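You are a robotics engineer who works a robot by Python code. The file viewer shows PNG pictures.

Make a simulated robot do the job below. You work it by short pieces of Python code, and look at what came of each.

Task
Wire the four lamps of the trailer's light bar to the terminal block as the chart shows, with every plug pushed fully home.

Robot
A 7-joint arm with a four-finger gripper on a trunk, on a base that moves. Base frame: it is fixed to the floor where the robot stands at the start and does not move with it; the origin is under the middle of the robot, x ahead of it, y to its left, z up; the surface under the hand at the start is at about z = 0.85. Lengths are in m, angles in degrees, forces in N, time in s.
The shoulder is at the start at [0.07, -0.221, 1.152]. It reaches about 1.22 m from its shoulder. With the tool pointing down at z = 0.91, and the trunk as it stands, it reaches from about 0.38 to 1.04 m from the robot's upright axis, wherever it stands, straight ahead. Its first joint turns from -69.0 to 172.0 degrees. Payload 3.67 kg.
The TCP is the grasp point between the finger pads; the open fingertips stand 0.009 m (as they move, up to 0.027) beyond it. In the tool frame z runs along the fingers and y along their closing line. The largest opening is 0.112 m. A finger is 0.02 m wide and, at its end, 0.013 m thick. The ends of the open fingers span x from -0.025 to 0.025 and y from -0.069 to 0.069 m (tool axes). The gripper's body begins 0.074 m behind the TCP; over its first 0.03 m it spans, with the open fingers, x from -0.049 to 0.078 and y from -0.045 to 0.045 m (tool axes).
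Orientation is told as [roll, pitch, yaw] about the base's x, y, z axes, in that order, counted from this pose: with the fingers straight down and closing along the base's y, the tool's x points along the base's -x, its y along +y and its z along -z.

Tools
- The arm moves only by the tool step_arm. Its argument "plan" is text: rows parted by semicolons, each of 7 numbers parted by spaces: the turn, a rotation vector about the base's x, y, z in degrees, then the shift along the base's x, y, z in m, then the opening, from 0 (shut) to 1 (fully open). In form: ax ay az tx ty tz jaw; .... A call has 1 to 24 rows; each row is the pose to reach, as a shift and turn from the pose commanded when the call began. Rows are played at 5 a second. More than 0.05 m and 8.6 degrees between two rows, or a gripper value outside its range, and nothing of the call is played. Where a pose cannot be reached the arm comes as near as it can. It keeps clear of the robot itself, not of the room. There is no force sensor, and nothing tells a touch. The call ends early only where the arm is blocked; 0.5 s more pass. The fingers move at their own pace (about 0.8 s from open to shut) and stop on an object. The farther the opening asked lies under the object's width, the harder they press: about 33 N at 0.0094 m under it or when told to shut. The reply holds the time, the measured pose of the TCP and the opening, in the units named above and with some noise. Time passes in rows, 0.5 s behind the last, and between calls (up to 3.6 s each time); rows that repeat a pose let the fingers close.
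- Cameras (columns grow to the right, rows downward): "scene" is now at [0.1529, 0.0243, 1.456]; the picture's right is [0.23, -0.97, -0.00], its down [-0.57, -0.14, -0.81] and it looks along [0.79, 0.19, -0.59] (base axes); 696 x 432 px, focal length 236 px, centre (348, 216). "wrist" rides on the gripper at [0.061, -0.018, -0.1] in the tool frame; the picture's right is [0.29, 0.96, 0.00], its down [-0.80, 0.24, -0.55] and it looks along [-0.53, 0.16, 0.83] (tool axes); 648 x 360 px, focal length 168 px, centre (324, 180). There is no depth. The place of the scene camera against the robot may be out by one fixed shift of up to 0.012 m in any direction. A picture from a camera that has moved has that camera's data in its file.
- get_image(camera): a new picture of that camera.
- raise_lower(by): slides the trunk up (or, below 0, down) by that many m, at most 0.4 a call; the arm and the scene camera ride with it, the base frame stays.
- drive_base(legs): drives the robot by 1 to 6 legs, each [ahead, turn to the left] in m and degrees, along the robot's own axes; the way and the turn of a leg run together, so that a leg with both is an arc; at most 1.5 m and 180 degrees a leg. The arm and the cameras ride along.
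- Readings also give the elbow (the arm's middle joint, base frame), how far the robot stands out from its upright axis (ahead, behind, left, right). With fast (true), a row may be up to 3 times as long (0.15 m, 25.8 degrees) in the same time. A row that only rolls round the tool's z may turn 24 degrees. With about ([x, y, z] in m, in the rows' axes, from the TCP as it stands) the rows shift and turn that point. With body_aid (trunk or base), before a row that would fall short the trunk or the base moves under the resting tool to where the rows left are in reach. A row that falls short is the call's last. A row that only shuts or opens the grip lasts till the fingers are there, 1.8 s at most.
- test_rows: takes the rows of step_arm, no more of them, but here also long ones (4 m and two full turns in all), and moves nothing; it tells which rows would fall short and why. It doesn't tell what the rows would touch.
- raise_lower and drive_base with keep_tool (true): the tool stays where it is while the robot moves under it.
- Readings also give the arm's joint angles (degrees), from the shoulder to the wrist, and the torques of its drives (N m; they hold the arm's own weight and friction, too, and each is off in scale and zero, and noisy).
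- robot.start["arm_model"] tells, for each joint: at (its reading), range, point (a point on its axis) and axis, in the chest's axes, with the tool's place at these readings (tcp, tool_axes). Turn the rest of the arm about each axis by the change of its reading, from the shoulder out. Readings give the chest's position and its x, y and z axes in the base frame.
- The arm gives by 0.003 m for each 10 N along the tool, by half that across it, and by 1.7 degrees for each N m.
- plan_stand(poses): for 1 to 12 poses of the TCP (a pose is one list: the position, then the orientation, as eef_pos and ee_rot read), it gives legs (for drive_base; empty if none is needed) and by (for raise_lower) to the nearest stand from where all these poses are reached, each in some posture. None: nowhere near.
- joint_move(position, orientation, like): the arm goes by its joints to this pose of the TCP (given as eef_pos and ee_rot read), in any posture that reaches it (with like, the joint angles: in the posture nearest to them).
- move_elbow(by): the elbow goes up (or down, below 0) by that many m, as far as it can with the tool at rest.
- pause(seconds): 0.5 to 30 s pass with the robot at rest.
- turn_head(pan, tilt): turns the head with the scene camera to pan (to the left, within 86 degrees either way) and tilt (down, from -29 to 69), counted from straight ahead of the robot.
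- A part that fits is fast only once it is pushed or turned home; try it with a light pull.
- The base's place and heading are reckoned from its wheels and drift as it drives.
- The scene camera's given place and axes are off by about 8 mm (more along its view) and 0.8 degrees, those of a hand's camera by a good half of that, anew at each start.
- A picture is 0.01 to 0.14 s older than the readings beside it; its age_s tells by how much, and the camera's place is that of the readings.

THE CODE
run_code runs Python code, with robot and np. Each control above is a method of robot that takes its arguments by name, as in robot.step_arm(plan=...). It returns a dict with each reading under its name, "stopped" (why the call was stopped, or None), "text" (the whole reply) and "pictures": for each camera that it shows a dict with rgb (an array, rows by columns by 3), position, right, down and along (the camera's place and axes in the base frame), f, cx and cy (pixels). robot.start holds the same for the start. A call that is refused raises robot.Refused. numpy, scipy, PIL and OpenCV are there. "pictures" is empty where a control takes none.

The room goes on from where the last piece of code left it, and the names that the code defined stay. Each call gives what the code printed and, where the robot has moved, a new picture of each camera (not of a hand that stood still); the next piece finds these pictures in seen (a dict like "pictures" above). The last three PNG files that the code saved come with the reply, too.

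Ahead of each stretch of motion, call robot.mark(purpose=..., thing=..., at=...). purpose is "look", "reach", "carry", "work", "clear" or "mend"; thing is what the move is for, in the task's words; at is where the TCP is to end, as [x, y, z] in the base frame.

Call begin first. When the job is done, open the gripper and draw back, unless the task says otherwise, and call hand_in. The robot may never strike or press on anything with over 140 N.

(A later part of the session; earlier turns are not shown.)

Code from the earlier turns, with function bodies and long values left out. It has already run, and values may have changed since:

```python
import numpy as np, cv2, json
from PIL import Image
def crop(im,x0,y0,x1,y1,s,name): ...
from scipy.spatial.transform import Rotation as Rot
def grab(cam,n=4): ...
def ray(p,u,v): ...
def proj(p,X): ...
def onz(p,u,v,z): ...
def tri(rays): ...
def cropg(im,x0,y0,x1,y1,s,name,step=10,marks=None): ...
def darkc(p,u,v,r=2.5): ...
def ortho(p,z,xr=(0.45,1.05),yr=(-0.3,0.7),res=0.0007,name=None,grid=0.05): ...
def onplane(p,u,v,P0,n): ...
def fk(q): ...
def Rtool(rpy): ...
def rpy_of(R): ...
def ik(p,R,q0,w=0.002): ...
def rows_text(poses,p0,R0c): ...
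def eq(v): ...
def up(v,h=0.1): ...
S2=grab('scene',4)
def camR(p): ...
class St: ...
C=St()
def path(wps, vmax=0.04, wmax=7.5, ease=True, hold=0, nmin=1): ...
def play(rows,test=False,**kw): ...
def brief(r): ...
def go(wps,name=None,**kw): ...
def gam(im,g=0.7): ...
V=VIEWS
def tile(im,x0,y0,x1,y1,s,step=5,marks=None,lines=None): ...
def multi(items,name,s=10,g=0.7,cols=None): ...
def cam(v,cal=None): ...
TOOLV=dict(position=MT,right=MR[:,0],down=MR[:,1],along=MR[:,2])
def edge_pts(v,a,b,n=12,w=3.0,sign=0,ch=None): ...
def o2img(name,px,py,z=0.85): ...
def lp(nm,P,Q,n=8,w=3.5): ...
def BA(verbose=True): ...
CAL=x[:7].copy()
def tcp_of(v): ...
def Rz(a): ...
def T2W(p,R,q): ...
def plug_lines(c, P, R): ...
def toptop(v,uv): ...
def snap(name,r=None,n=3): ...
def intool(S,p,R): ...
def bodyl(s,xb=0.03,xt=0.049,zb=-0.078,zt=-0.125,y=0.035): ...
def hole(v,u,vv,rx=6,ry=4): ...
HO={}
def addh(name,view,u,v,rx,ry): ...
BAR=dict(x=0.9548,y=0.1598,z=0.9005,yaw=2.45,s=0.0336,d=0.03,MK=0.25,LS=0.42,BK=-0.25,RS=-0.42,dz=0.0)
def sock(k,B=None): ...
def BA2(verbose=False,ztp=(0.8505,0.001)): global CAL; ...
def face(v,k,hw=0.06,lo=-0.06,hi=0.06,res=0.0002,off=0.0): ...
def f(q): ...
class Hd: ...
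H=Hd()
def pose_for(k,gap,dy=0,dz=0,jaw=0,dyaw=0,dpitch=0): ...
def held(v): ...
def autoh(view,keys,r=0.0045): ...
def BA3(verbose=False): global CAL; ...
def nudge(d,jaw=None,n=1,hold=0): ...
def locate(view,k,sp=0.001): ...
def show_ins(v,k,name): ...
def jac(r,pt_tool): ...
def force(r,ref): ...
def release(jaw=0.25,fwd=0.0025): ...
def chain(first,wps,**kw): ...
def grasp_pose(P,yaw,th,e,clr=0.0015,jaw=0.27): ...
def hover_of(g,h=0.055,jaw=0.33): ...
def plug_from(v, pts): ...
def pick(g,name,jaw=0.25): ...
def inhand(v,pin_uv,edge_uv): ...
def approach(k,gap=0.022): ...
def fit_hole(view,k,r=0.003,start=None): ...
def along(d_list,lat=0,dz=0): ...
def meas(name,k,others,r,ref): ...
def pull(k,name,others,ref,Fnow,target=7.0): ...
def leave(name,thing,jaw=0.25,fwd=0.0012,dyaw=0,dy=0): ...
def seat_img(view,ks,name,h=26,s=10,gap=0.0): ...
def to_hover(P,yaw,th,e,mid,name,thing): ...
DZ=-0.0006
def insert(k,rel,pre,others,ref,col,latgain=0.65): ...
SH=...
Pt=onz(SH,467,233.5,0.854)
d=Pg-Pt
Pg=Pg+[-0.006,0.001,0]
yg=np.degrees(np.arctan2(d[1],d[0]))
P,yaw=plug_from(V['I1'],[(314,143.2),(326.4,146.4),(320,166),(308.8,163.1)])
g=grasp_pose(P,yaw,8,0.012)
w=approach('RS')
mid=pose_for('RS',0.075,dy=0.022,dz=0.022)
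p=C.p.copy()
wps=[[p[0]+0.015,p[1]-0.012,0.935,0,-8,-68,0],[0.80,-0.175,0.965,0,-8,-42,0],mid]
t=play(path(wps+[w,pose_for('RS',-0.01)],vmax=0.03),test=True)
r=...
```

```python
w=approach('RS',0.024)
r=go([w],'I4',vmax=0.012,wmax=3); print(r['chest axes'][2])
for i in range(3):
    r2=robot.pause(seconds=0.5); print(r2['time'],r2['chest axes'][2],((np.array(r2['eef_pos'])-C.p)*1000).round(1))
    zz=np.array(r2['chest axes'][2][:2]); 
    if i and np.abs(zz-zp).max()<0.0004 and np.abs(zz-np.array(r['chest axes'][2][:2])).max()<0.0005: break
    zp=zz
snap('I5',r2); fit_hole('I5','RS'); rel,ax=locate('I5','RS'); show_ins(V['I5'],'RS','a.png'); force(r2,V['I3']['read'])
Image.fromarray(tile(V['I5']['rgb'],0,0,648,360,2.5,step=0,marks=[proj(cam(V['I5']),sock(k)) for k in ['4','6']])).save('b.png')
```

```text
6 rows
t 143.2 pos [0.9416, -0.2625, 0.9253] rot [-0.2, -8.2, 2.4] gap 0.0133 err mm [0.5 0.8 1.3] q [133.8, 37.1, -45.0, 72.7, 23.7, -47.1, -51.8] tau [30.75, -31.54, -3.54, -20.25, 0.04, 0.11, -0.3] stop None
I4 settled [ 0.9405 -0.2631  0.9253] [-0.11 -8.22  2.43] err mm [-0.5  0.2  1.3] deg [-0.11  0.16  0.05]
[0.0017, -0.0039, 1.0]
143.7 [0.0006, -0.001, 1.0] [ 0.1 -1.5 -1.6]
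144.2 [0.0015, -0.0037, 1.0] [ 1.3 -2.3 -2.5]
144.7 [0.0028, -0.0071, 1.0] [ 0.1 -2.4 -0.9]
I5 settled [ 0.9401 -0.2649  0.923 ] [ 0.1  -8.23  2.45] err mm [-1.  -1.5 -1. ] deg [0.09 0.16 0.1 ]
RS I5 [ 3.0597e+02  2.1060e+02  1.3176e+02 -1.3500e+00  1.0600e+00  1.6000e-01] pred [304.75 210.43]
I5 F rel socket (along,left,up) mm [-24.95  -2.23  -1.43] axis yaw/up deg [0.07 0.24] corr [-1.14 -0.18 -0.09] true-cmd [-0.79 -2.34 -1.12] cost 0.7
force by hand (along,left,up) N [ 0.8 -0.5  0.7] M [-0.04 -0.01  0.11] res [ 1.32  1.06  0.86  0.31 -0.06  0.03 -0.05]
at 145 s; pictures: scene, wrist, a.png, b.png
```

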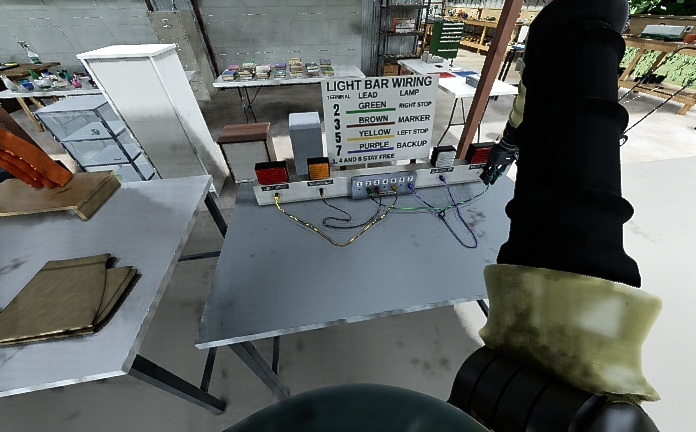

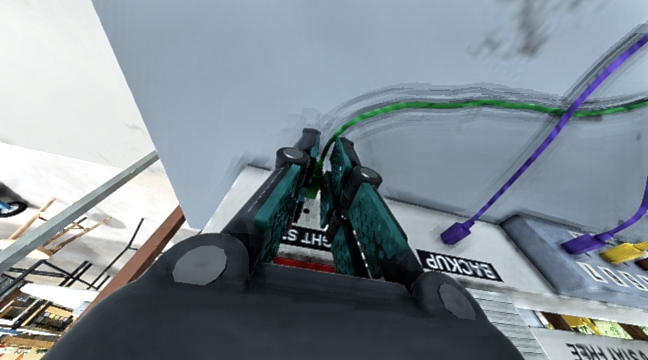

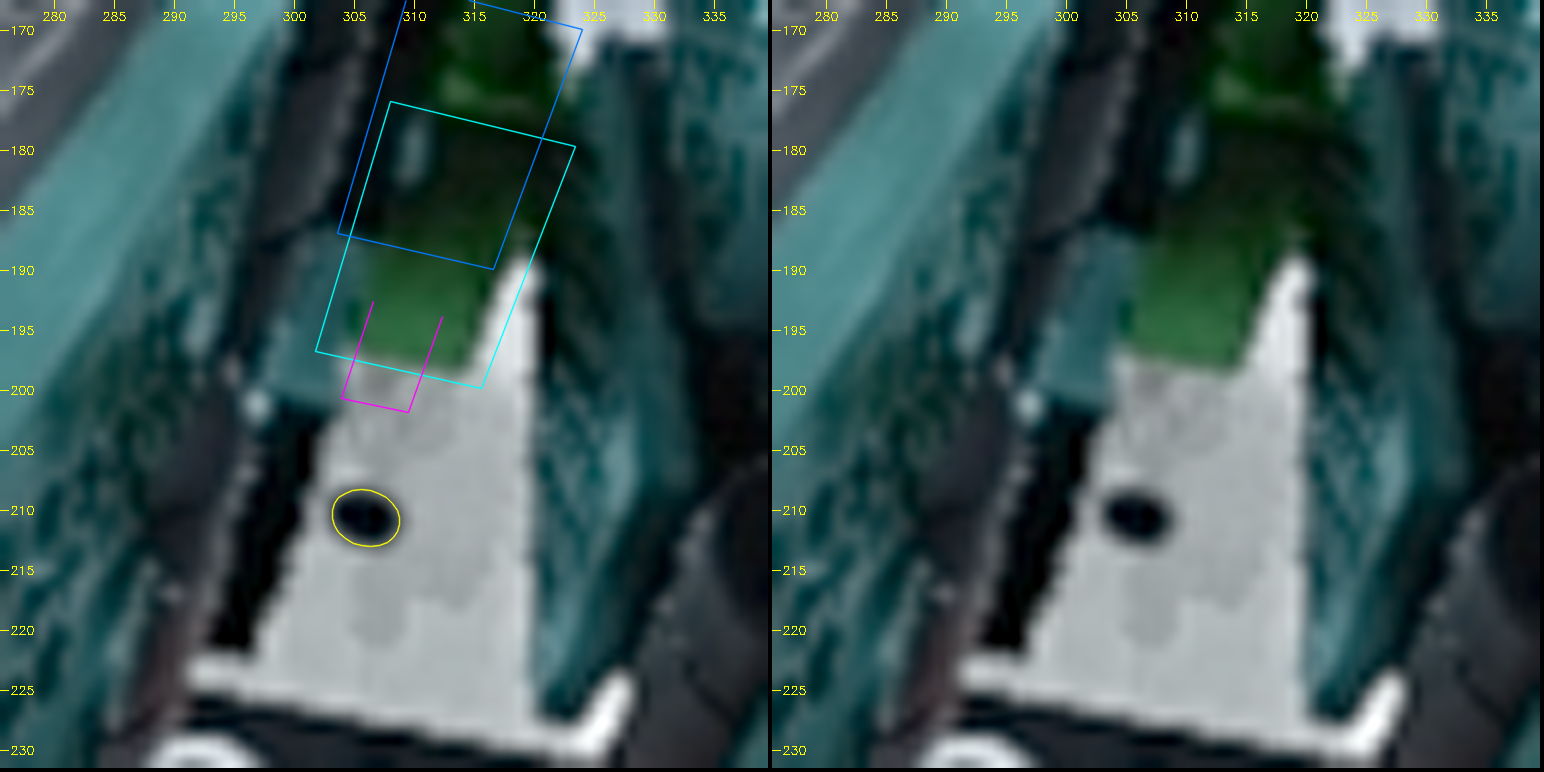

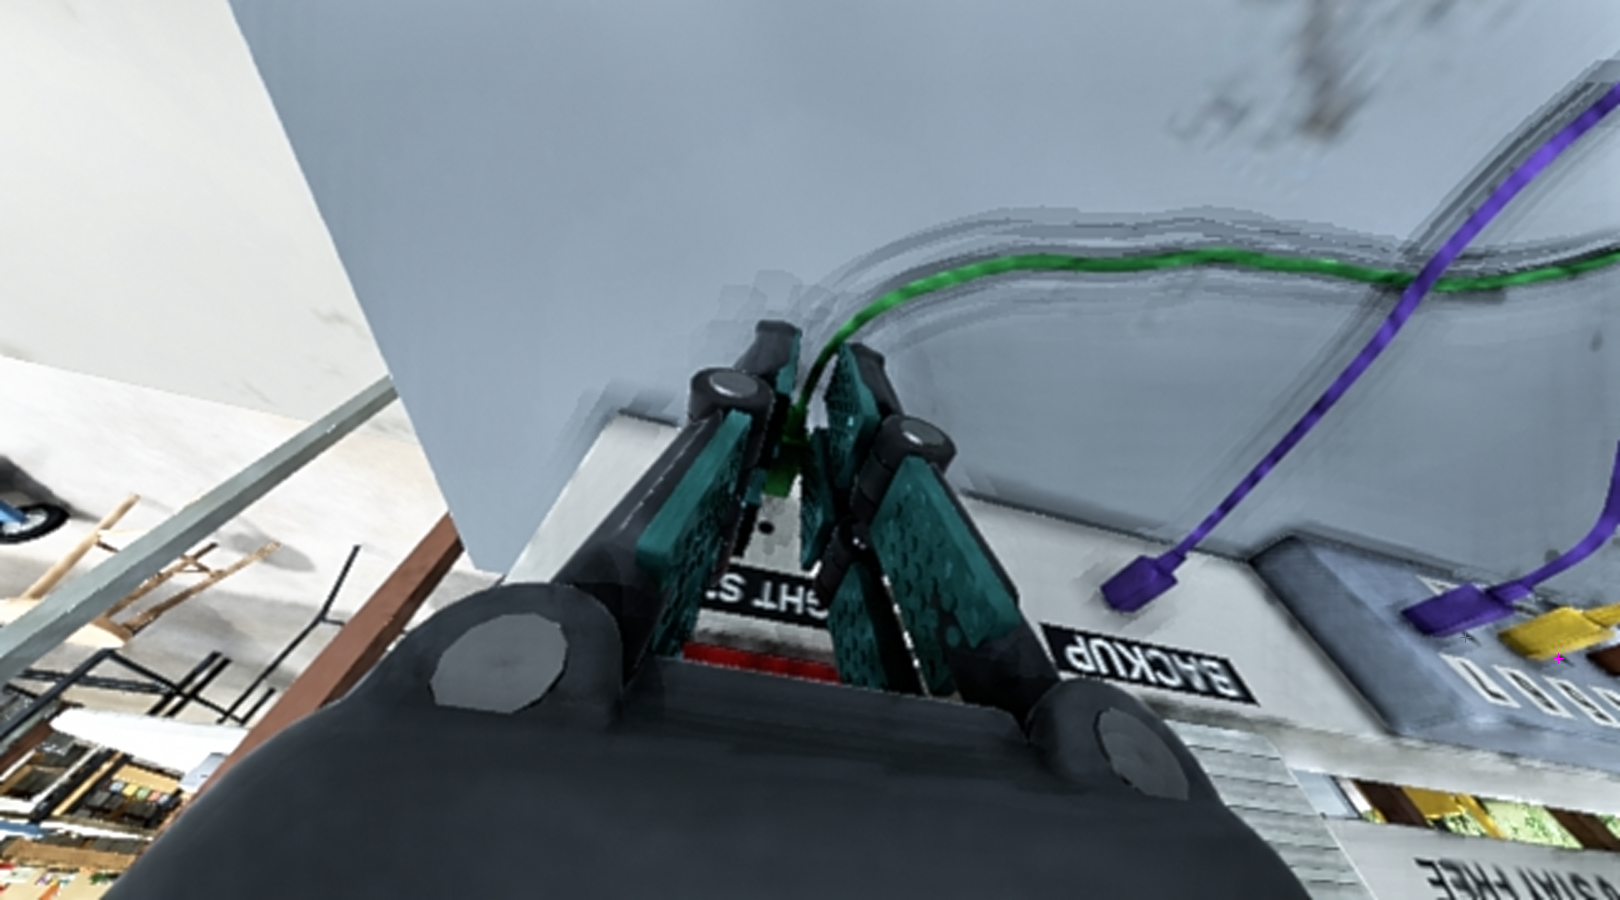

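```python
s=robot.get_image(camera='scene')['pictures']['scene']
print('tilt now (rotvec deg)',Rot.from_matrix(camR(s)@camR(S2).T).as_rotvec(degrees=True).round(3),(s['position']-S2['position']).round(4))
p=robot.get_image(camera='wrist')['pictures']['wrist']; print((tcp_of(p)[0]-C.p).round(4))
print(r2['text'])
for dist,turn in ((0.10,-30),(0.12,-35),(0.15,-45),(0.2,-55)):
    h0=np.radians(20.1); t=np.radians(turn); Rr=dist/t
    bx=0.0684+Rr*(np.sin(h0+t)-np.sin(h0)); by=0.4065-Rr*(np.cos(h0+t)-np.cos(h0)); hd=20.1+turn
    Rb2=Rz(hd); wv=pose_for('RS',-0.008); pp=Rb2.T@(wv[:3]-[bx,by,1.1516]); q,e=ik(pp,Rb2.T@Rtool(wv[3:6]),np.array(r2['joint angles']))
    el=fk(q)[2][3]; print(dist,turn,(round(bx,3),round(by,3),hd),'tcp in chest',pp.round(3),'elbow',el.round(3),q.round(0),round(e,3))
print('now',fk(np.array(r2['joint angles']))[0].round(3),fk(np.array(r2['joint angles']))[2][3].round(3))
for n in ('F5','F1','I1','H5','E3','G1','G4'): q=np.array(V[n]['read']['joint angles']); print(n,fk(q)[0].round(3),fk(q)[2][3].round(3),V[n]['read']['chest axes'][2])
```

```text
tilt now (rotvec deg) [ 0.408  0.158 -0.012] [ 0.0039 -0.0102  0.0015]
[-0.001  -0.0015 -0.001 ]
time: 144.7
eef_pos: [0.9412, -0.2657, 0.9231]
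ee_rot: [0.1, -8.1, 2.5]
finger_gap: 0.0133
joint angles: [133.9, 37.0, -45.0, 72.9, 23.7, -46.9, -51.8]
joint torques: [31.87, -31.45, -3.21, -19.57, 0.03, 0.22, -0.37]
elbow: [0.6124, 0.0171, 1.412]
trunk travel left (down, up): [-0.6, 0.24]
robot x, y, heading: [0.0684, 0.4065, 20.1]
stands out: [0.629, 0.28, 0.3, 0.989]
chest position: [0.0693, 0.3981, 1.1535]
chest axes: [[0.9384, 0.3455, -0.0002], [-0.3455, 0.9384, 0.0076], [0.0028, -0.0071, 1.0]]
head pan, tilt: [-28.0, 42.0]
0.1 -30 (np.float64(0.167), np.float64(0.415), -9.899999999999999) tcp in chest [ 0.911 -0.529 -0.227] elbow [ 0.516 -0.343  0.241] [122.  12. -20.  68.  20. -49. -46.] 0.0
0.12 -35 (np.float64(0.186), np.float64(0.412), -14.899999999999999) tcp in chest [ 0.934 -0.449 -0.227] elbow [ 0.52  -0.317  0.245] [123.  10. -14.  69.  15. -48. -42.] 0.0
0.15 -45 (np.float64(0.214), np.float64(0.4), -24.9) tcp in chest [ 0.967 -0.281 -0.227] elbow [ 0.534 -0.206  0.236] [121.  -3. -13.  67.  23. -50. -45.] 0.0
0.2 -55 (np.float64(0.259), np.float64(0.382), -34.9) tcp in chest [ 0.954 -0.119 -0.227] elbow [ 0.519 -0.116  0.243] [122. -12.  -9.  70.  24. -49. -46.] 0.0
now [ 0.59  -0.925 -0.223] [ 0.376 -0.555  0.259]
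F5 [ 0.649 -0.77  -0.226] [ 0.252 -0.626  0.273] [0.0003, -0.0006, 1.0]
F1 [ 0.552 -0.545 -0.215] [ 0.18  -0.601  0.34 ] [0.0003, -0.0005, 1.0]
I1 [ 0.438 -0.699 -0.215] [ 0.439 -0.334  0.351] [0.0003, -0.0001, 1.0]
H5 [ 0.656 -0.62  -0.228] [ 0.424 -0.366  0.354] [0.0004, -0.0002, 1.0]
E3 [ 0.685 -0.557 -0.228] [ 0.327 -0.526  0.336] [0.0001, -0.0001, 1.0]
G1 [ 0.402 -0.686 -0.196] [ 0.226 -0.471  0.43 ] [0.0001, -0.0003, 1.0]
G4 [ 0.293 -0.665 -0.229] [ 0.222 -0.47   0.432] [0.0, -0.0002, 1.0]
at 145 s; pictures: none, as the robot has not moved
```

```python
robot.mark(purpose='carry',thing='green plug to RIGHT STOP: face the socket for a steady stand',at=list(C.p))
r=robot.drive_base(legs=[[0.10,-27]],keep_tool=True); print(r['text'])
snap('I6',r); multi([(V['I6']['rgb'],(308,200),32,[proj(cam(V['I6']),sock('RS'))])],'a.png',s=12,g=0.6)
```

```text
time: 149.4
eef_pos: [0.9422, -0.2621, 0.9231]
ee_rot: [0.2, -8.1, 2.5]
finger_gap: 0.0133
joint angles: [126.0, 14.7, -24.3, 75.5, 22.9, -45.4, -50.1]
joint torques: [46.34, -10.0, -2.76, -18.84, 0.07, 0.28, -0.3]
elbow: [0.6105, -0.0067, 1.4193]
trunk travel left (down, up): [-0.6, 0.24]
robot x, y, heading: [0.1664, 0.4184, -6.7]
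stands out: [0.891, 0.28, 0.3, 0.658]
chest position: [0.1643, 0.4183, 1.1525]
chest axes: [[0.993, -0.1179, -0.0003], [0.1179, 0.993, 0.0001], [0.0003, -0.0002, 1.0]]
head pan, tilt: [-28.0, 42.0]
I6 settled [ 0.9425 -0.2613  0.9232] [ 0.15 -8.22  2.43] err mm [ 1.4  2.  -0.8] deg [0.14 0.17 0.08]
at 149 s; pictures: scene, wrist, a.png
```

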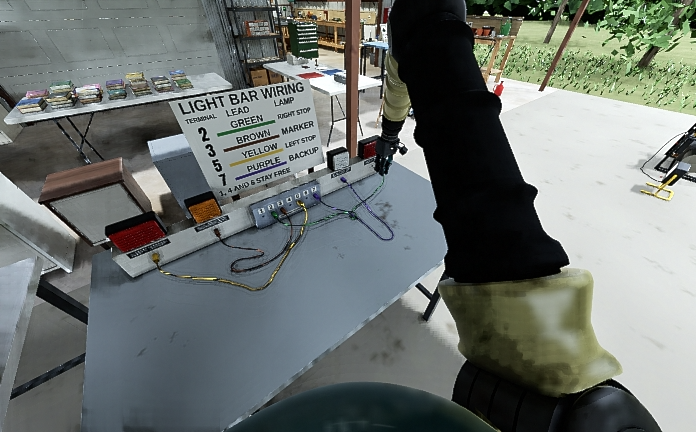

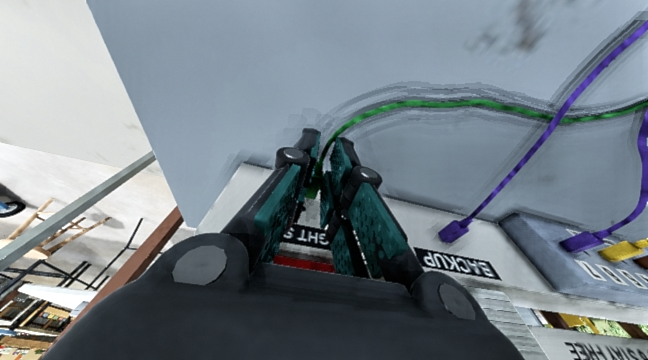

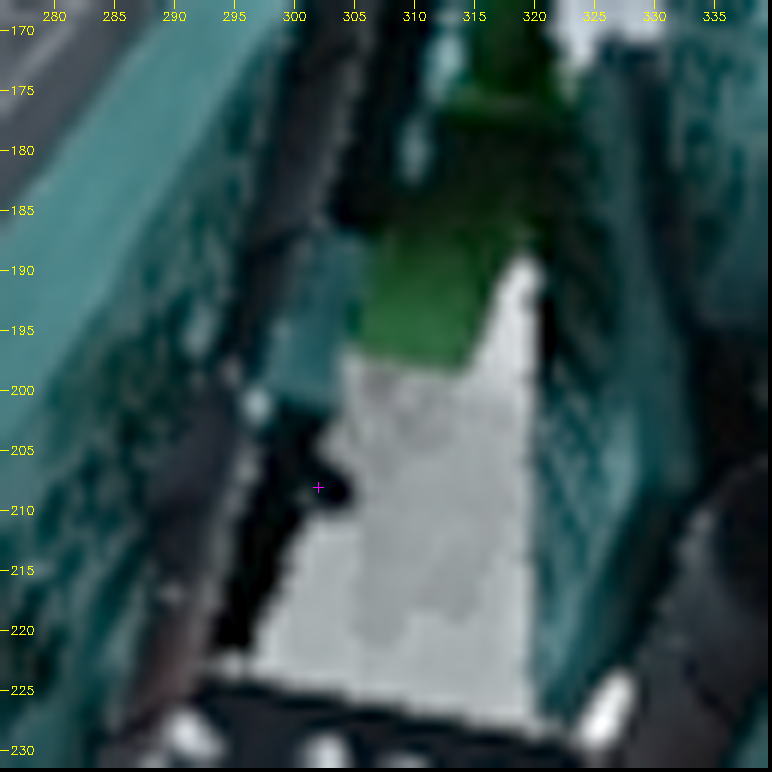

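```python
v=V['I6']
print({k:(np.round(x,3) if not isinstance(x,(str,dict,type(None))) else x) for k,x in v['read'].items() if k not in('text',)})
print(v['read']['text'])
show_ins(v,'RS','a.png')
from PIL import Image
Image.fromarray(np.clip(v['rgb'],0,255).astype(np.uint8)).resize((1296,720),Image.LANCZOS).save('b.png')
print(sock('RS'), pose_for('RS',0.022))
```

```text
{'stopped': None, 'time': np.float64(149.4), 'eef_pos': array([ 0.942, -0.262,  0.923]), 'ee_rot': array([ 0.2, -8.1,  2.5]), 'finger_gap': np.float64(0.013), 'joint angles': array([126. ,  14.7, -24.3,  75.5,  22.9, -45.4, -50.1]), 'joint torques': array([ 46.34, -10.  ,  -2.76, -18.84,   0.07,   0.28,  -0.3 ]), 'elbow': array([ 0.61 , -0.007,  1.419]), 'trunk travel left (down, up)': array([-0.6 ,  0.24]), 'robot x, y, heading': array([ 0.166,  0.418, -6.7  ]), 'stands out': array([0.891, 0.28 , 0.3  , 0.658]), 'chest position': array([0.164, 0.418, 1.152]), 'chest axes': array([[ 0.993, -0.118, -0.   ],
       [ 0.118,  0.993,  0.   ],
       [ 0.   , -0.   ,  1.   ]]), 'head pan, tilt': array([-28.,  42.])}
time: 149.4
eef_pos: [0.9422, -0.2621, 0.9231]
ee_rot: [0.2, -8.1, 2.5]
finger_gap: 0.0133
joint angles: [126.0, 14.7, -24.3, 75.5, 22.9, -45.4, -50.1]
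joint torques: [46.34, -10.0, -2.76, -18.84, 0.07, 0.28, -0.3]
elbow: [0.6105, -0.0067, 1.4193]
trunk travel left (down, up): [-0.6, 0.24]
robot x, y, heading: [0.1664, 0.4184, -6.7]
stands out: [0.891, 0.28, 0.3, 0.658]
chest position: [0.1643, 0.4183, 1.1525]
chest axes: [[0.993, -0.1179, -0.0003], [0.1179, 0.993, 0.0001], [0.0003, -0.0002, 1.0]]
head pan, tilt: [-28.0, 42.0]
[ 1.00491132 -0.26067851  0.89973606] [ 0.94323515 -0.26322522  0.9244798   0.         -7.98308716  2.36449943
  0.        ]
at 149 s; pictures: a.png, b.png
```

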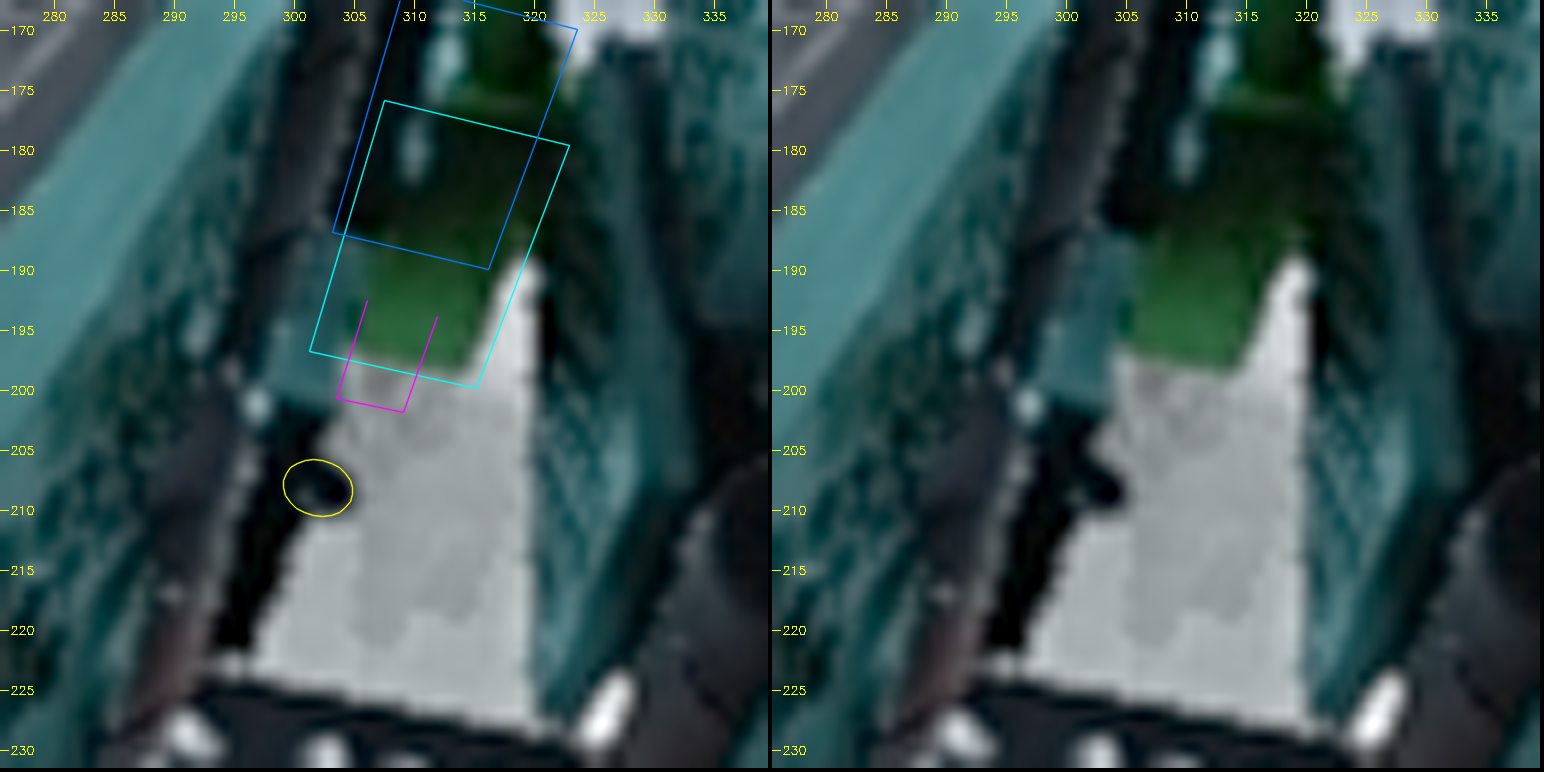

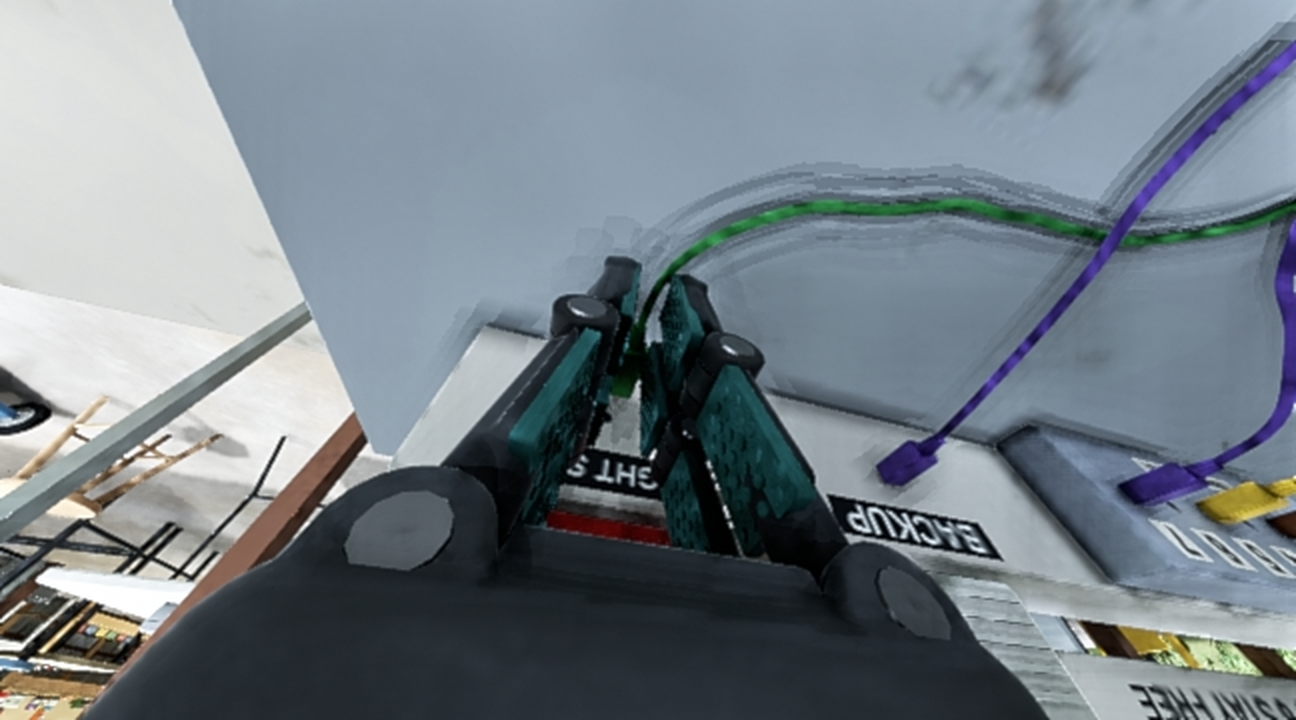

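```python
HO['RS']['I6']=np.array([302.2,208.3])
rel,ax=locate('I6','RS')
robot.mark(purpose='carry',thing='green plug to the RIGHT STOP socket',at=list(pose_for('RS',0.016)[:3]))
r=play(along([0.003,0.0065],lat=-rel[1],dz=DZ-rel[2])); brief(r)
snap('I7p',r); force(r,V['I6']['read'])
fit_hole('I7p','RS'); rel,ax=locate('I7p','RS'); show_ins(V['I7p'],'RS','a.png'); print(r['chest axes'])
```

```text
I6 F rel socket (along,left,up) mm [-22.64   2.23  -1.35] axis yaw/up deg [0.08 0.24] corr [-0.21 -0.19  0.  ] true-cmd [ 1.34  2.17 -1.03] cost 0.0
t 150.7 pos [0.9486, -0.2657, 0.9239] rot [0.2, -8.1, 2.5] gap 0.0133 err mm [ 0.9 -0.4 -0.8] q [125.3, 14.9, -24.2, 74.0, 22.8, -46.2, -49.7] tau [47.11, -11.92, -2.75, -20.07, -0.01, 0.03, -0.41] stop None
I7p settled [ 0.9481 -0.2648  0.9232] [ 0.26 -8.25  2.46] err mm [ 0.5  0.5 -1.6] deg [0.25 0.15 0.13]
force by hand (along,left,up) N [-0.9  1.   2.1] M [-0.04  0.04  0.06] res [-0.65 -1.25 -0.15 -0.93 -0.06 -0.02 -0.  ]
RS I7p [ 3.0732e+02  2.0435e+02  1.2048e+02 -2.3200e+00  1.1500e+00  1.8000e-01] pred [306.57 205.56]
I7p F rel socket (along,left,up) mm [-16.2   -1.59  -0.25] axis yaw/up deg [0.12 0.3 ] corr [-0.67  1.08 -0.23] true-cmd [ 1.32  0.51 -0.73] cost 0.9
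[[0.9931, -0.1176, -0.0001], [0.1176, 0.9931, 0.0004], [0.0001, -0.0004, 1.0]]
at 151 s; pictures: scene, wrist, a.png
```

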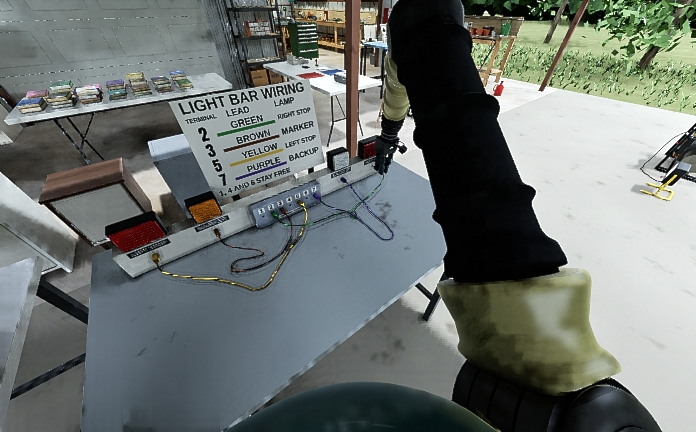

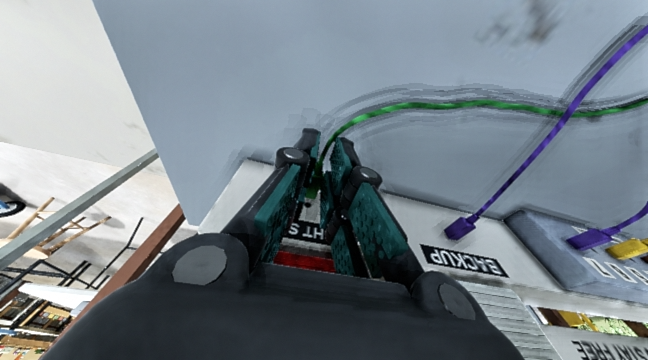

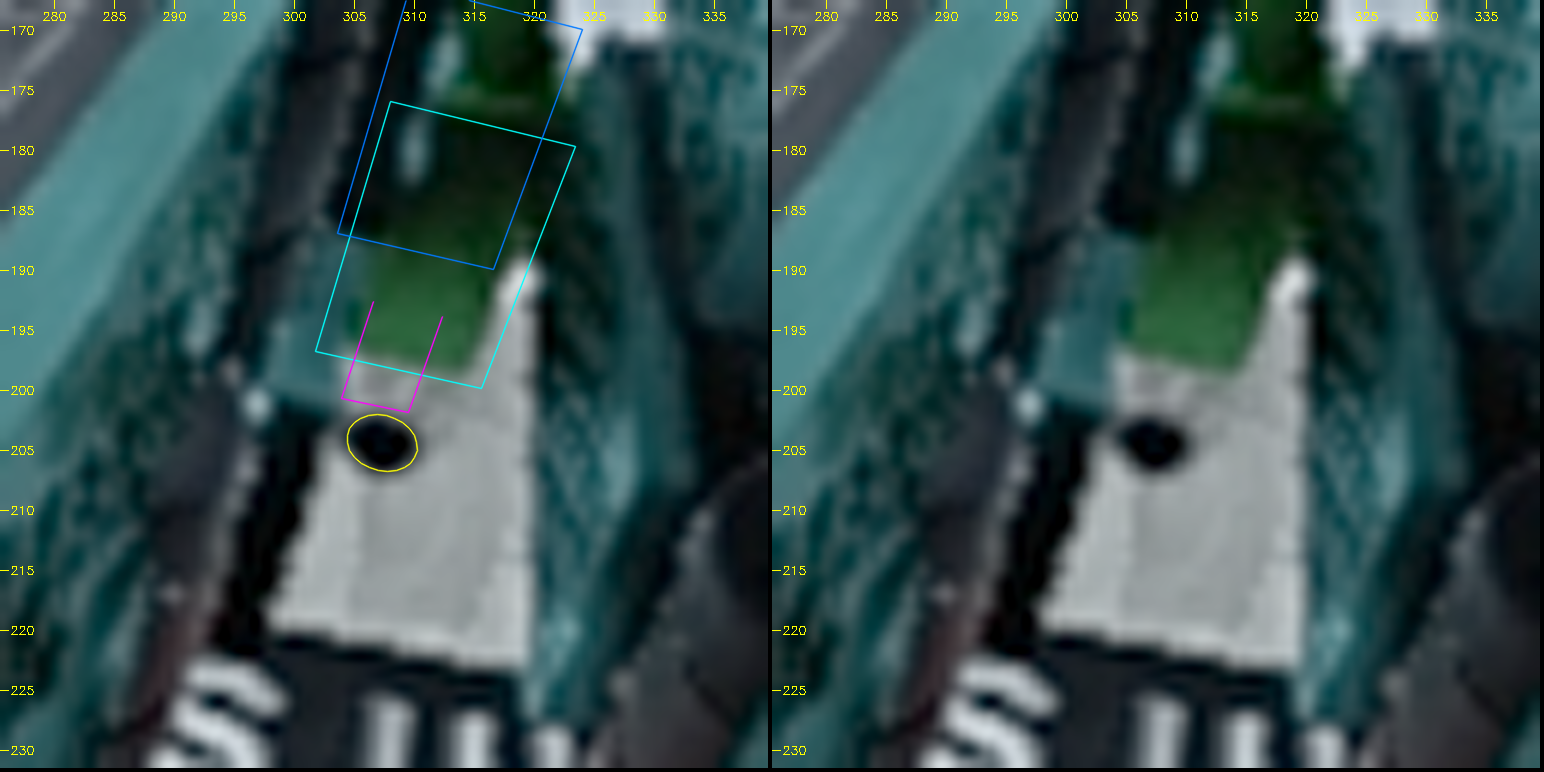

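```python
REF=V['I7p']['read']
robot.mark(purpose='work',thing='push the green plug home in RIGHT STOP',at=list(pose_for('RS',0.0015)[:3]))
d=-rel[0]-0.0065
r=play(along([0.002,d-0.004,d],lat=-rel[1]*0.8,dz=DZ-rel[2]+0.0002)); brief(r)
snap('I7a',r); F=force(r,REF)
# carry the hole-based correction of the last view over
V['I7a']['d']=V['I7p']['d']
def loc_carry(view,src):
    v=V[view]; d=V[src]['d']; v['d']=d
    c=cam(v,CAL+np.r_[d,0]); ct=cam(TOOLV); Rc=np.array([c['right'],c['down'],c['along']]).T; Rt=np.array([ct['right'],ct['down'],ct['along']]).T
    R=Rc@Rt.T; p=c['position']-R@ct['position']; Fp=p+R@H.F; Rb=Rz(BAR['yaw']); rel=Rb.T@(Fp-sock('RS')); v['tcp']=(p,R)
    print(view,'F rel mm',(rel*1000).round(2)); return rel
rel2=loc_carry('I7a','I7p'); show_ins(V['I7a'],'RS','a.png'); print(r['chest axes'])
```

```text
t 151.6 pos [0.9565, -0.2642, 0.9246] rot [0.3, -7.8, 2.6] gap 0.0133 err mm [-0.8 -0.6  0. ] q [124.6, 14.7, -24.0, 72.5, 22.6, -47.3, -49.1] tau [48.42, -11.25, -2.39, -22.92, 0.38, 1.4, -0.22] stop None
I7a settled [ 0.9551 -0.2632  0.9232] [ 0.36 -7.92  2.53] err mm [-2.2  0.4 -1.4] deg [0.33 0.48 0.22]
force by hand (along,left,up) N [ 4.9 -3.2 -0.3] M [ 0.02 -0.   -0.04] res [ 0.2   0.85  0.5  -0.05 -0.   -0.    0.02]
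I7a F rel mm [-9.33 -0.22 -0.47]
[[0.993, -0.1178, 0.0], [0.1178, 0.993, 0.0002], [0.0, -0.0002, 1.0]]
at 152 s; pictures: scene, wrist, a.png
```

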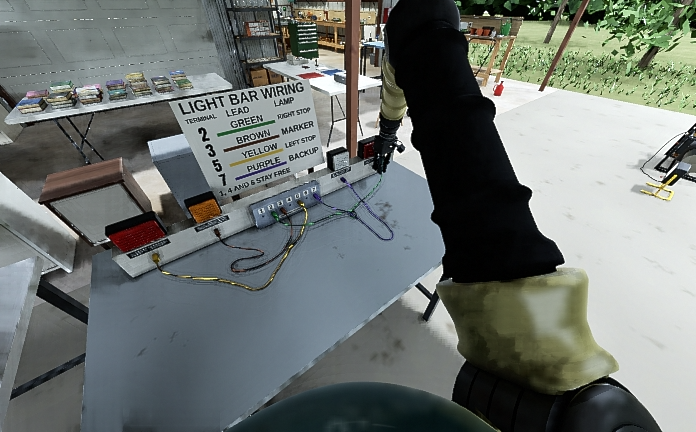

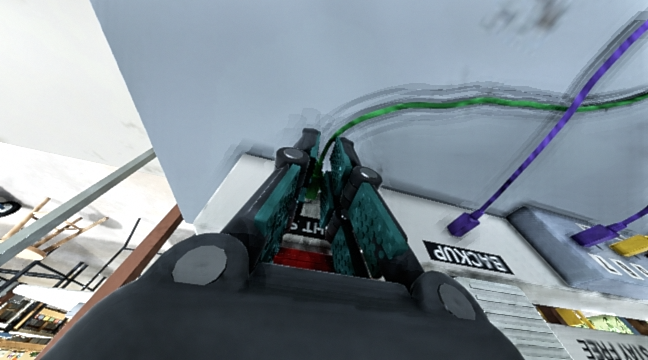

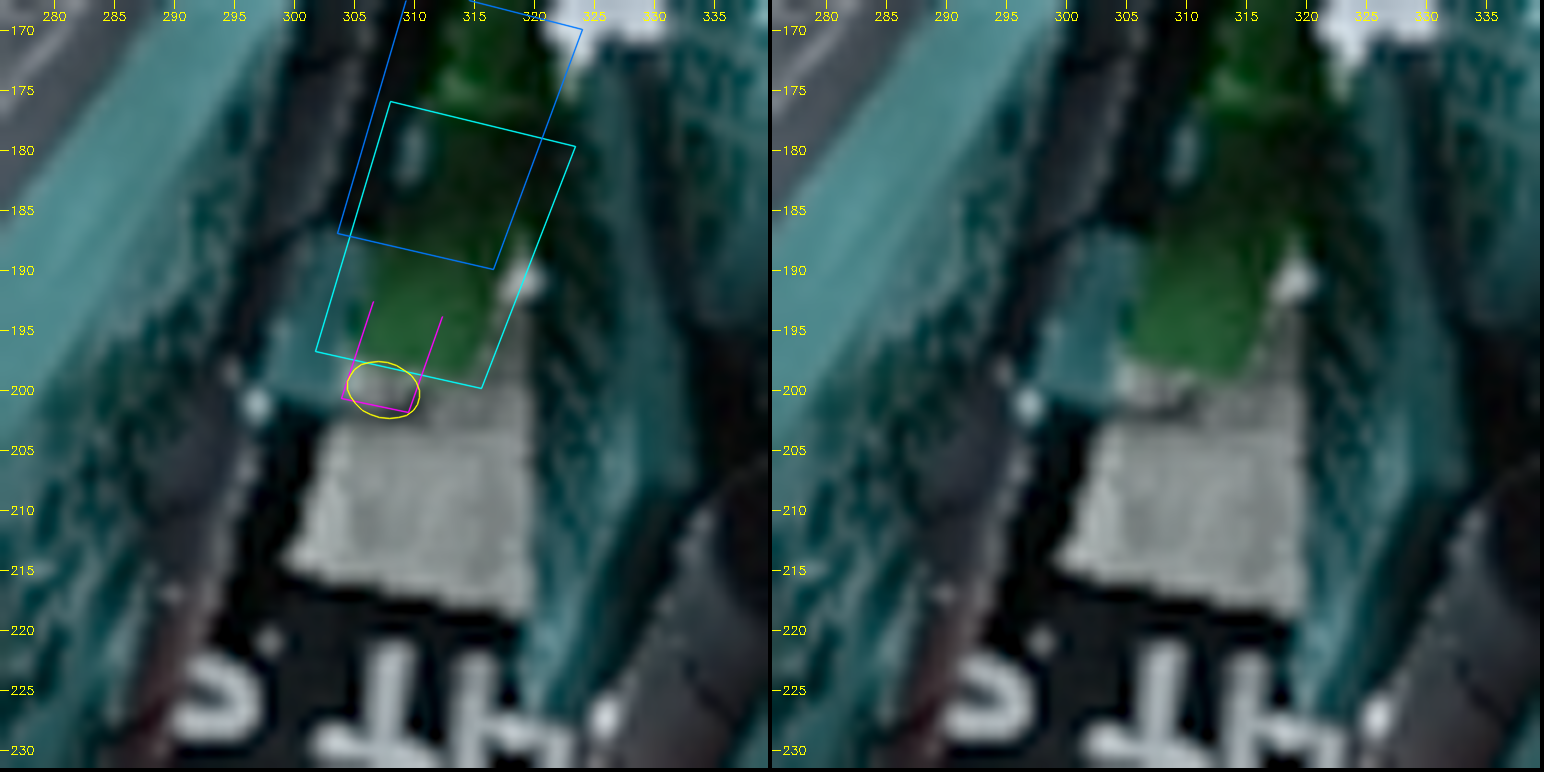

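```python
r=play(along([0.005,0.010,0.0145],lat=0.0005,dz=0)); brief(r)
snap('I7b',r); F=force(r,REF); rel3=loc_carry('I7b','I7p'); print(r['chest axes'])
ks=[k for k in V if k.startswith('I') and k.endswith('b')]; print(ks)
multi([(V[k]['rgb'],(308,203),20) for k in ks[-6:]],'a.png',s=11,g=0.6,cols=3)
```

```text
t 152.6 pos [0.9634, -0.2622, 0.9239] rot [0.6, -7.3, 2.4] gap 0.0133 err mm [-8.4  0.3 -0.7] q [123.3, 14.5, -24.0, 70.2, 22.3, -49.2, -48.0] tau [49.89, -17.08, 3.35, -33.81, 2.48, 5.17, -0.05] stop None
I7b settled [ 0.9635 -0.2627  0.9248] [ 0.55 -7.11  2.34] err mm [-8.2 -0.2  0.2] deg [0.49 1.29 0.05]
force by hand (along,left,up) N [25.1 -6.7 -3.3] M [-0.01  0.07 -0.01] res [-0.9   0.31  1.14 -2.38 -0.11 -0.06  0.07]
I7b F rel mm [-1.17 -0.08  0.58]
[[0.993, -0.1185, 0.0013], [0.1185, 0.993, 0.0001], [-0.0014, 0.0, 1.0]]
['I7b']
at 153 s; pictures: scene, wrist, a.png
```

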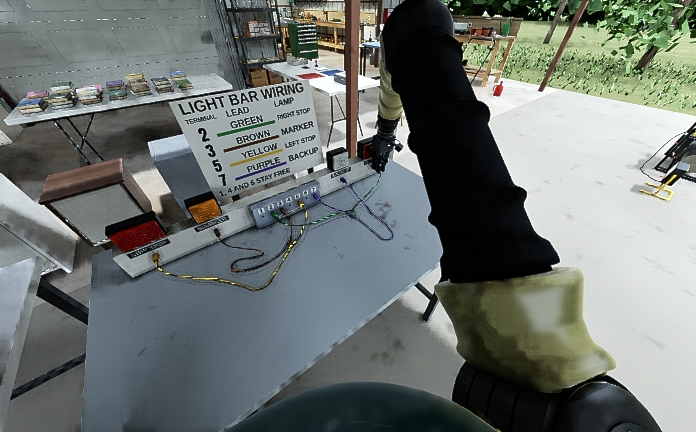

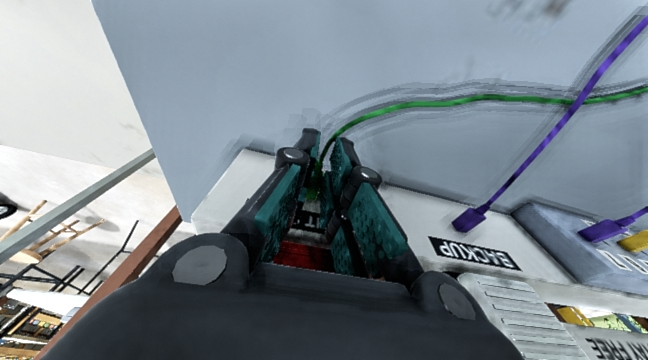

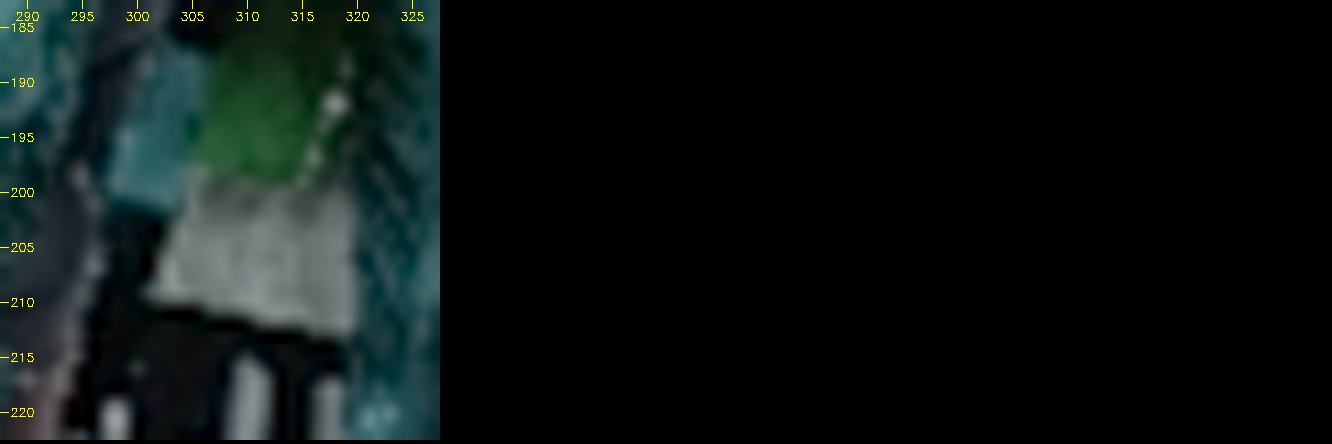

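```python
print(list(V.keys()))
cands=[]
for k,v in V.items():
    if k.endswith('b') and v.get('cmd') is not None and v['cmd'][6]==0:
        p=v['cmd'][:3]
        for s in ['LS','MK','BU','RS']+[x for x in HO if not x.isdigit()]:
            try: q=pose_for(s,0)[:3]
            except Exception: continue
            if np.linalg.norm(p-q)<0.02: cands.append((k,s))
cands=list(dict.fromkeys(cands)); print(cands)
multi([(V[k]['rgb'],(308,203),18) for k,s in cands],'a.png',s=11,g=0.6,cols=4)
for k,s in cands:
    g=V[k]['rgb'].astype(float); print(k,s,g[194:216,309:312].mean((1,2)).round(0))
```

```text
['W0', 'W1', 'W1b', 'A1', 'A2', 'A3', 'A4', 'B1', 'B2', 'B3', 'B4', 'B5', 'B6', 'B7', 'B8', 'B9', 'B10', 'C1', 'C2', 'C3', 'C4a', 'C4b', 'C4c', 'C5', 'C6', 'D1', 'D2', 'D3', 'D4a', 'D4b', 'D4c', 'D5', 'E1', 'E2', 'E3', 'E4a', 'E4b', 'E4c', 'E5', 'F1', 'F2', 'F3', 'F3b', 'F3c', 'F4a', 'F5', 'F5b', 'F6a', 'F6b', 'F6c', 'F7', 'G1', 'G2', 'G3', 'G4', 'G5', 'G6', 'G6b', 'G7a', 'G7b', 'G7c', 'G8', 'H1', 'H2', 'H3', 'H4', 'H5', 'H5b', 'H6a', 'H6b', 'H6c', 'H7', 'I1', 'I2', 'I3', 'I4', 'I5', 'I6', 'I7p', 'I7a', 'I7b']
[('C4b', 'LS'), ('D4b', 'MK'), ('F5b', 'BK'), ('F6b', 'BK'), ('I7b', 'RS')]
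C4b LS [38. 45. 49. 50. 46. 46. 40. 40. 50. 71. 79. 77. 78. 87. 93. 97. 99. 77.
 26.  0.  3.  2.]
D4b MK [ 9.  9. 10. 10.  9.  6. 17. 26. 31. 40. 57. 64. 66. 74. 78. 81. 81. 80.
 62. 20.  0.  2.]
F5b BK [ 35.  38.  39.  39.  35.  58. 102.  99. 100.  80.  66.  59.  77. 118.
 127. 131. 130. 126. 123. 122. 123. 128.]
F6b BK [ 23.  27.  29.  30.  24.  26.  49.  48.  50.  68.  84.  87.  87.  94.
  98. 102. 110. 103.  44.   0.   9.  48.]
I7b RS [20. 22. 23. 22. 19. 30. 34. 34. 45. 65. 74. 74. 75. 83. 86. 90. 89. 48.
  9.  1.  1. 12.]
at 153 s; pictures: a.png
```

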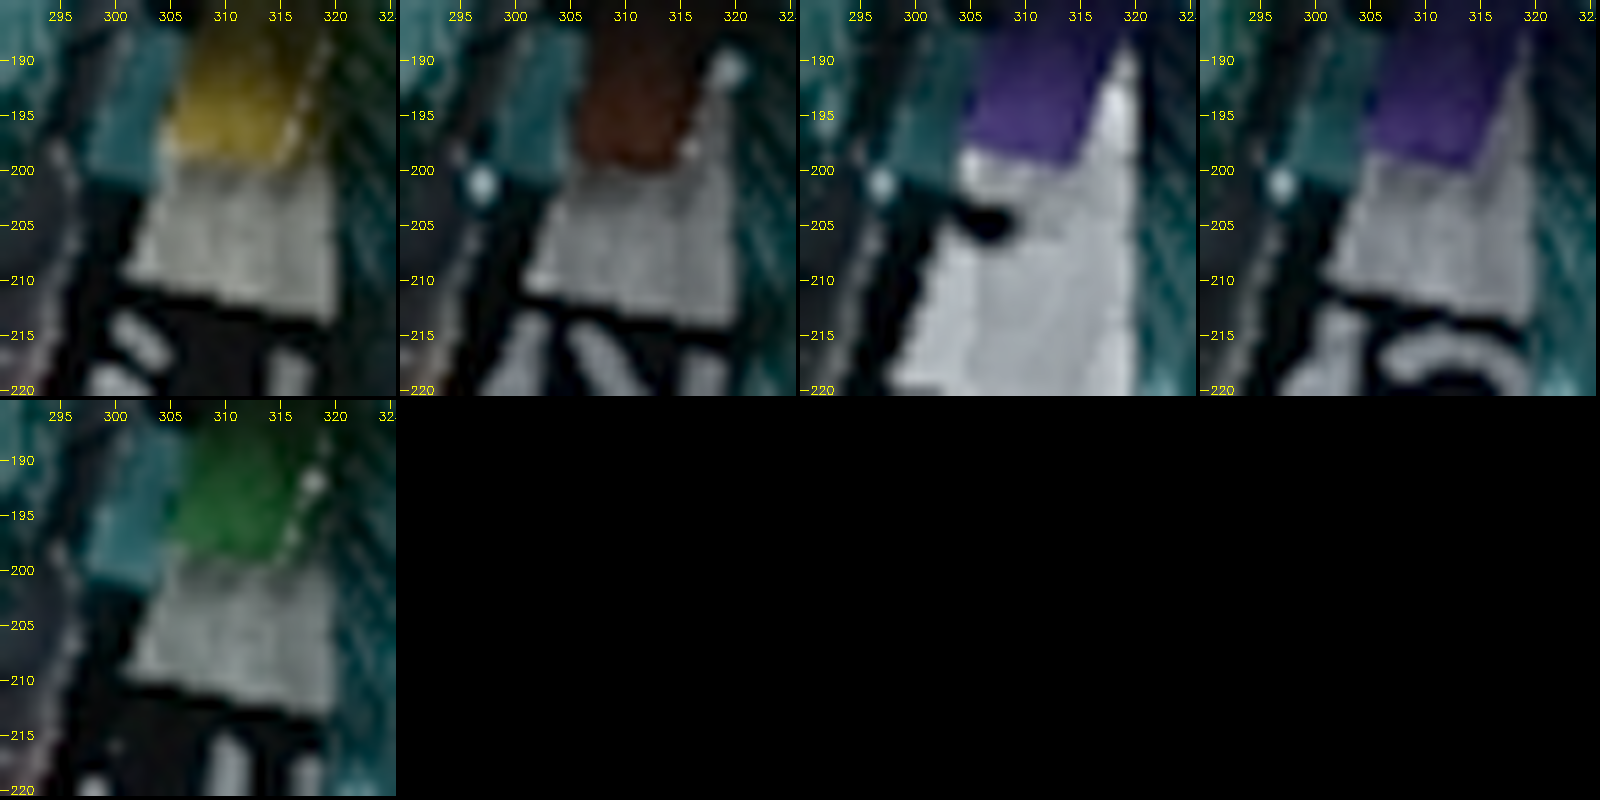

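```python
r=play(along([0.0022],lat=0.0004)); brief(r)
snap('I7b2',r); F=force(r,REF); loc_carry('I7b2','I7p')
robot.mark(purpose='work',thing='light pull on the green plug in RIGHT STOP',at=list(C.p-0.012*Rz(BAR['yaw'])[:,0]))
d=min((F[0]+7)/3.5/1000+0.001,0.013)
r=play(along([-d*0.6,-d])); brief(r)
snap('I7c',r); F=force(r,REF); loc_carry('I7c','I7p')
multi([(V[k]['rgb'],(308,203),18) for k in ['I7b','I7b2','I7c']],'a.png',s=12,g=0.6,cols=3)
for k in ['I7b','I7b2','I7c']:
    g=V[k]['rgb'].astype(float); print(k,g[194:216,309:312].mean((1,2)).round(0))
```

```text
t 153.0 pos [0.9636, -0.2622, 0.9241] rot [0.5, -6.8, 2.5] gap 0.0133 err mm [-10.3  -0.2  -0.5] q [123.2, 14.4, -24.1, 69.9, 22.2, -49.5, -47.7] tau [51.44, -19.74, 6.07, -35.65, 3.35, 5.93, -0.16] stop None
I7b2 settled [ 0.964  -0.2628  0.9248] [ 0.46 -6.85  2.39] err mm [-9.9 -0.8  0.2] deg [0.39 1.55 0.09]
force by hand (along,left,up) N [30.7 -5.6 -3.4] M [-0.02  0.06  0.02] res [-0.62  0.42  1.2  -1.89 -0.11 -0.04  0.04]
I7b2 F rel mm [-0.81 -0.21  0.44]
t 153.9 pos [0.9631, -0.2617, 0.9234] rot [-0.1, -7.9, 2.2] gap 0.0133 err mm [ 0.9  0.8 -1.2] q [124.1, 14.5, -24.0, 71.6, 22.5, -47.5, -48.1] tau [48.3, -11.77, -0.71, -19.28, 0.4, -0.52, -0.3] stop None
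I7c settled [ 0.9636 -0.2625  0.9244] [ 0.07 -7.99  2.12] err mm [ 1.4 -0.  -0.2] deg [ 0.05  0.4  -0.24]
force by hand (along,left,up) N [-0.4  2.7  1. ] M [ 0.06 -0.02 -0.14] res [ 0.55  1.4   0.63  0.45  0.03 -0.    0.07]
I7c F rel mm [-0.79 -0.34  0.77]
I7b [20. 22. 23. 22. 19. 30. 34. 34. 45. 65. 74. 74. 75. 83. 86. 90. 89. 48.
  9.  1.  1. 12.]
I7b2 [22. 23. 24. 22. 19. 30. 34. 34. 48. 67. 76. 75. 76. 84. 87. 92. 91. 43.
  3.  1.  0. 21.]
I7c [20. 22. 23. 21. 19. 31. 36. 35. 46. 66. 74. 74. 75. 82. 85. 89. 90. 55.
 13.  1.  2.  6.]
at 154 s; pictures: scene, wrist, a.png
```

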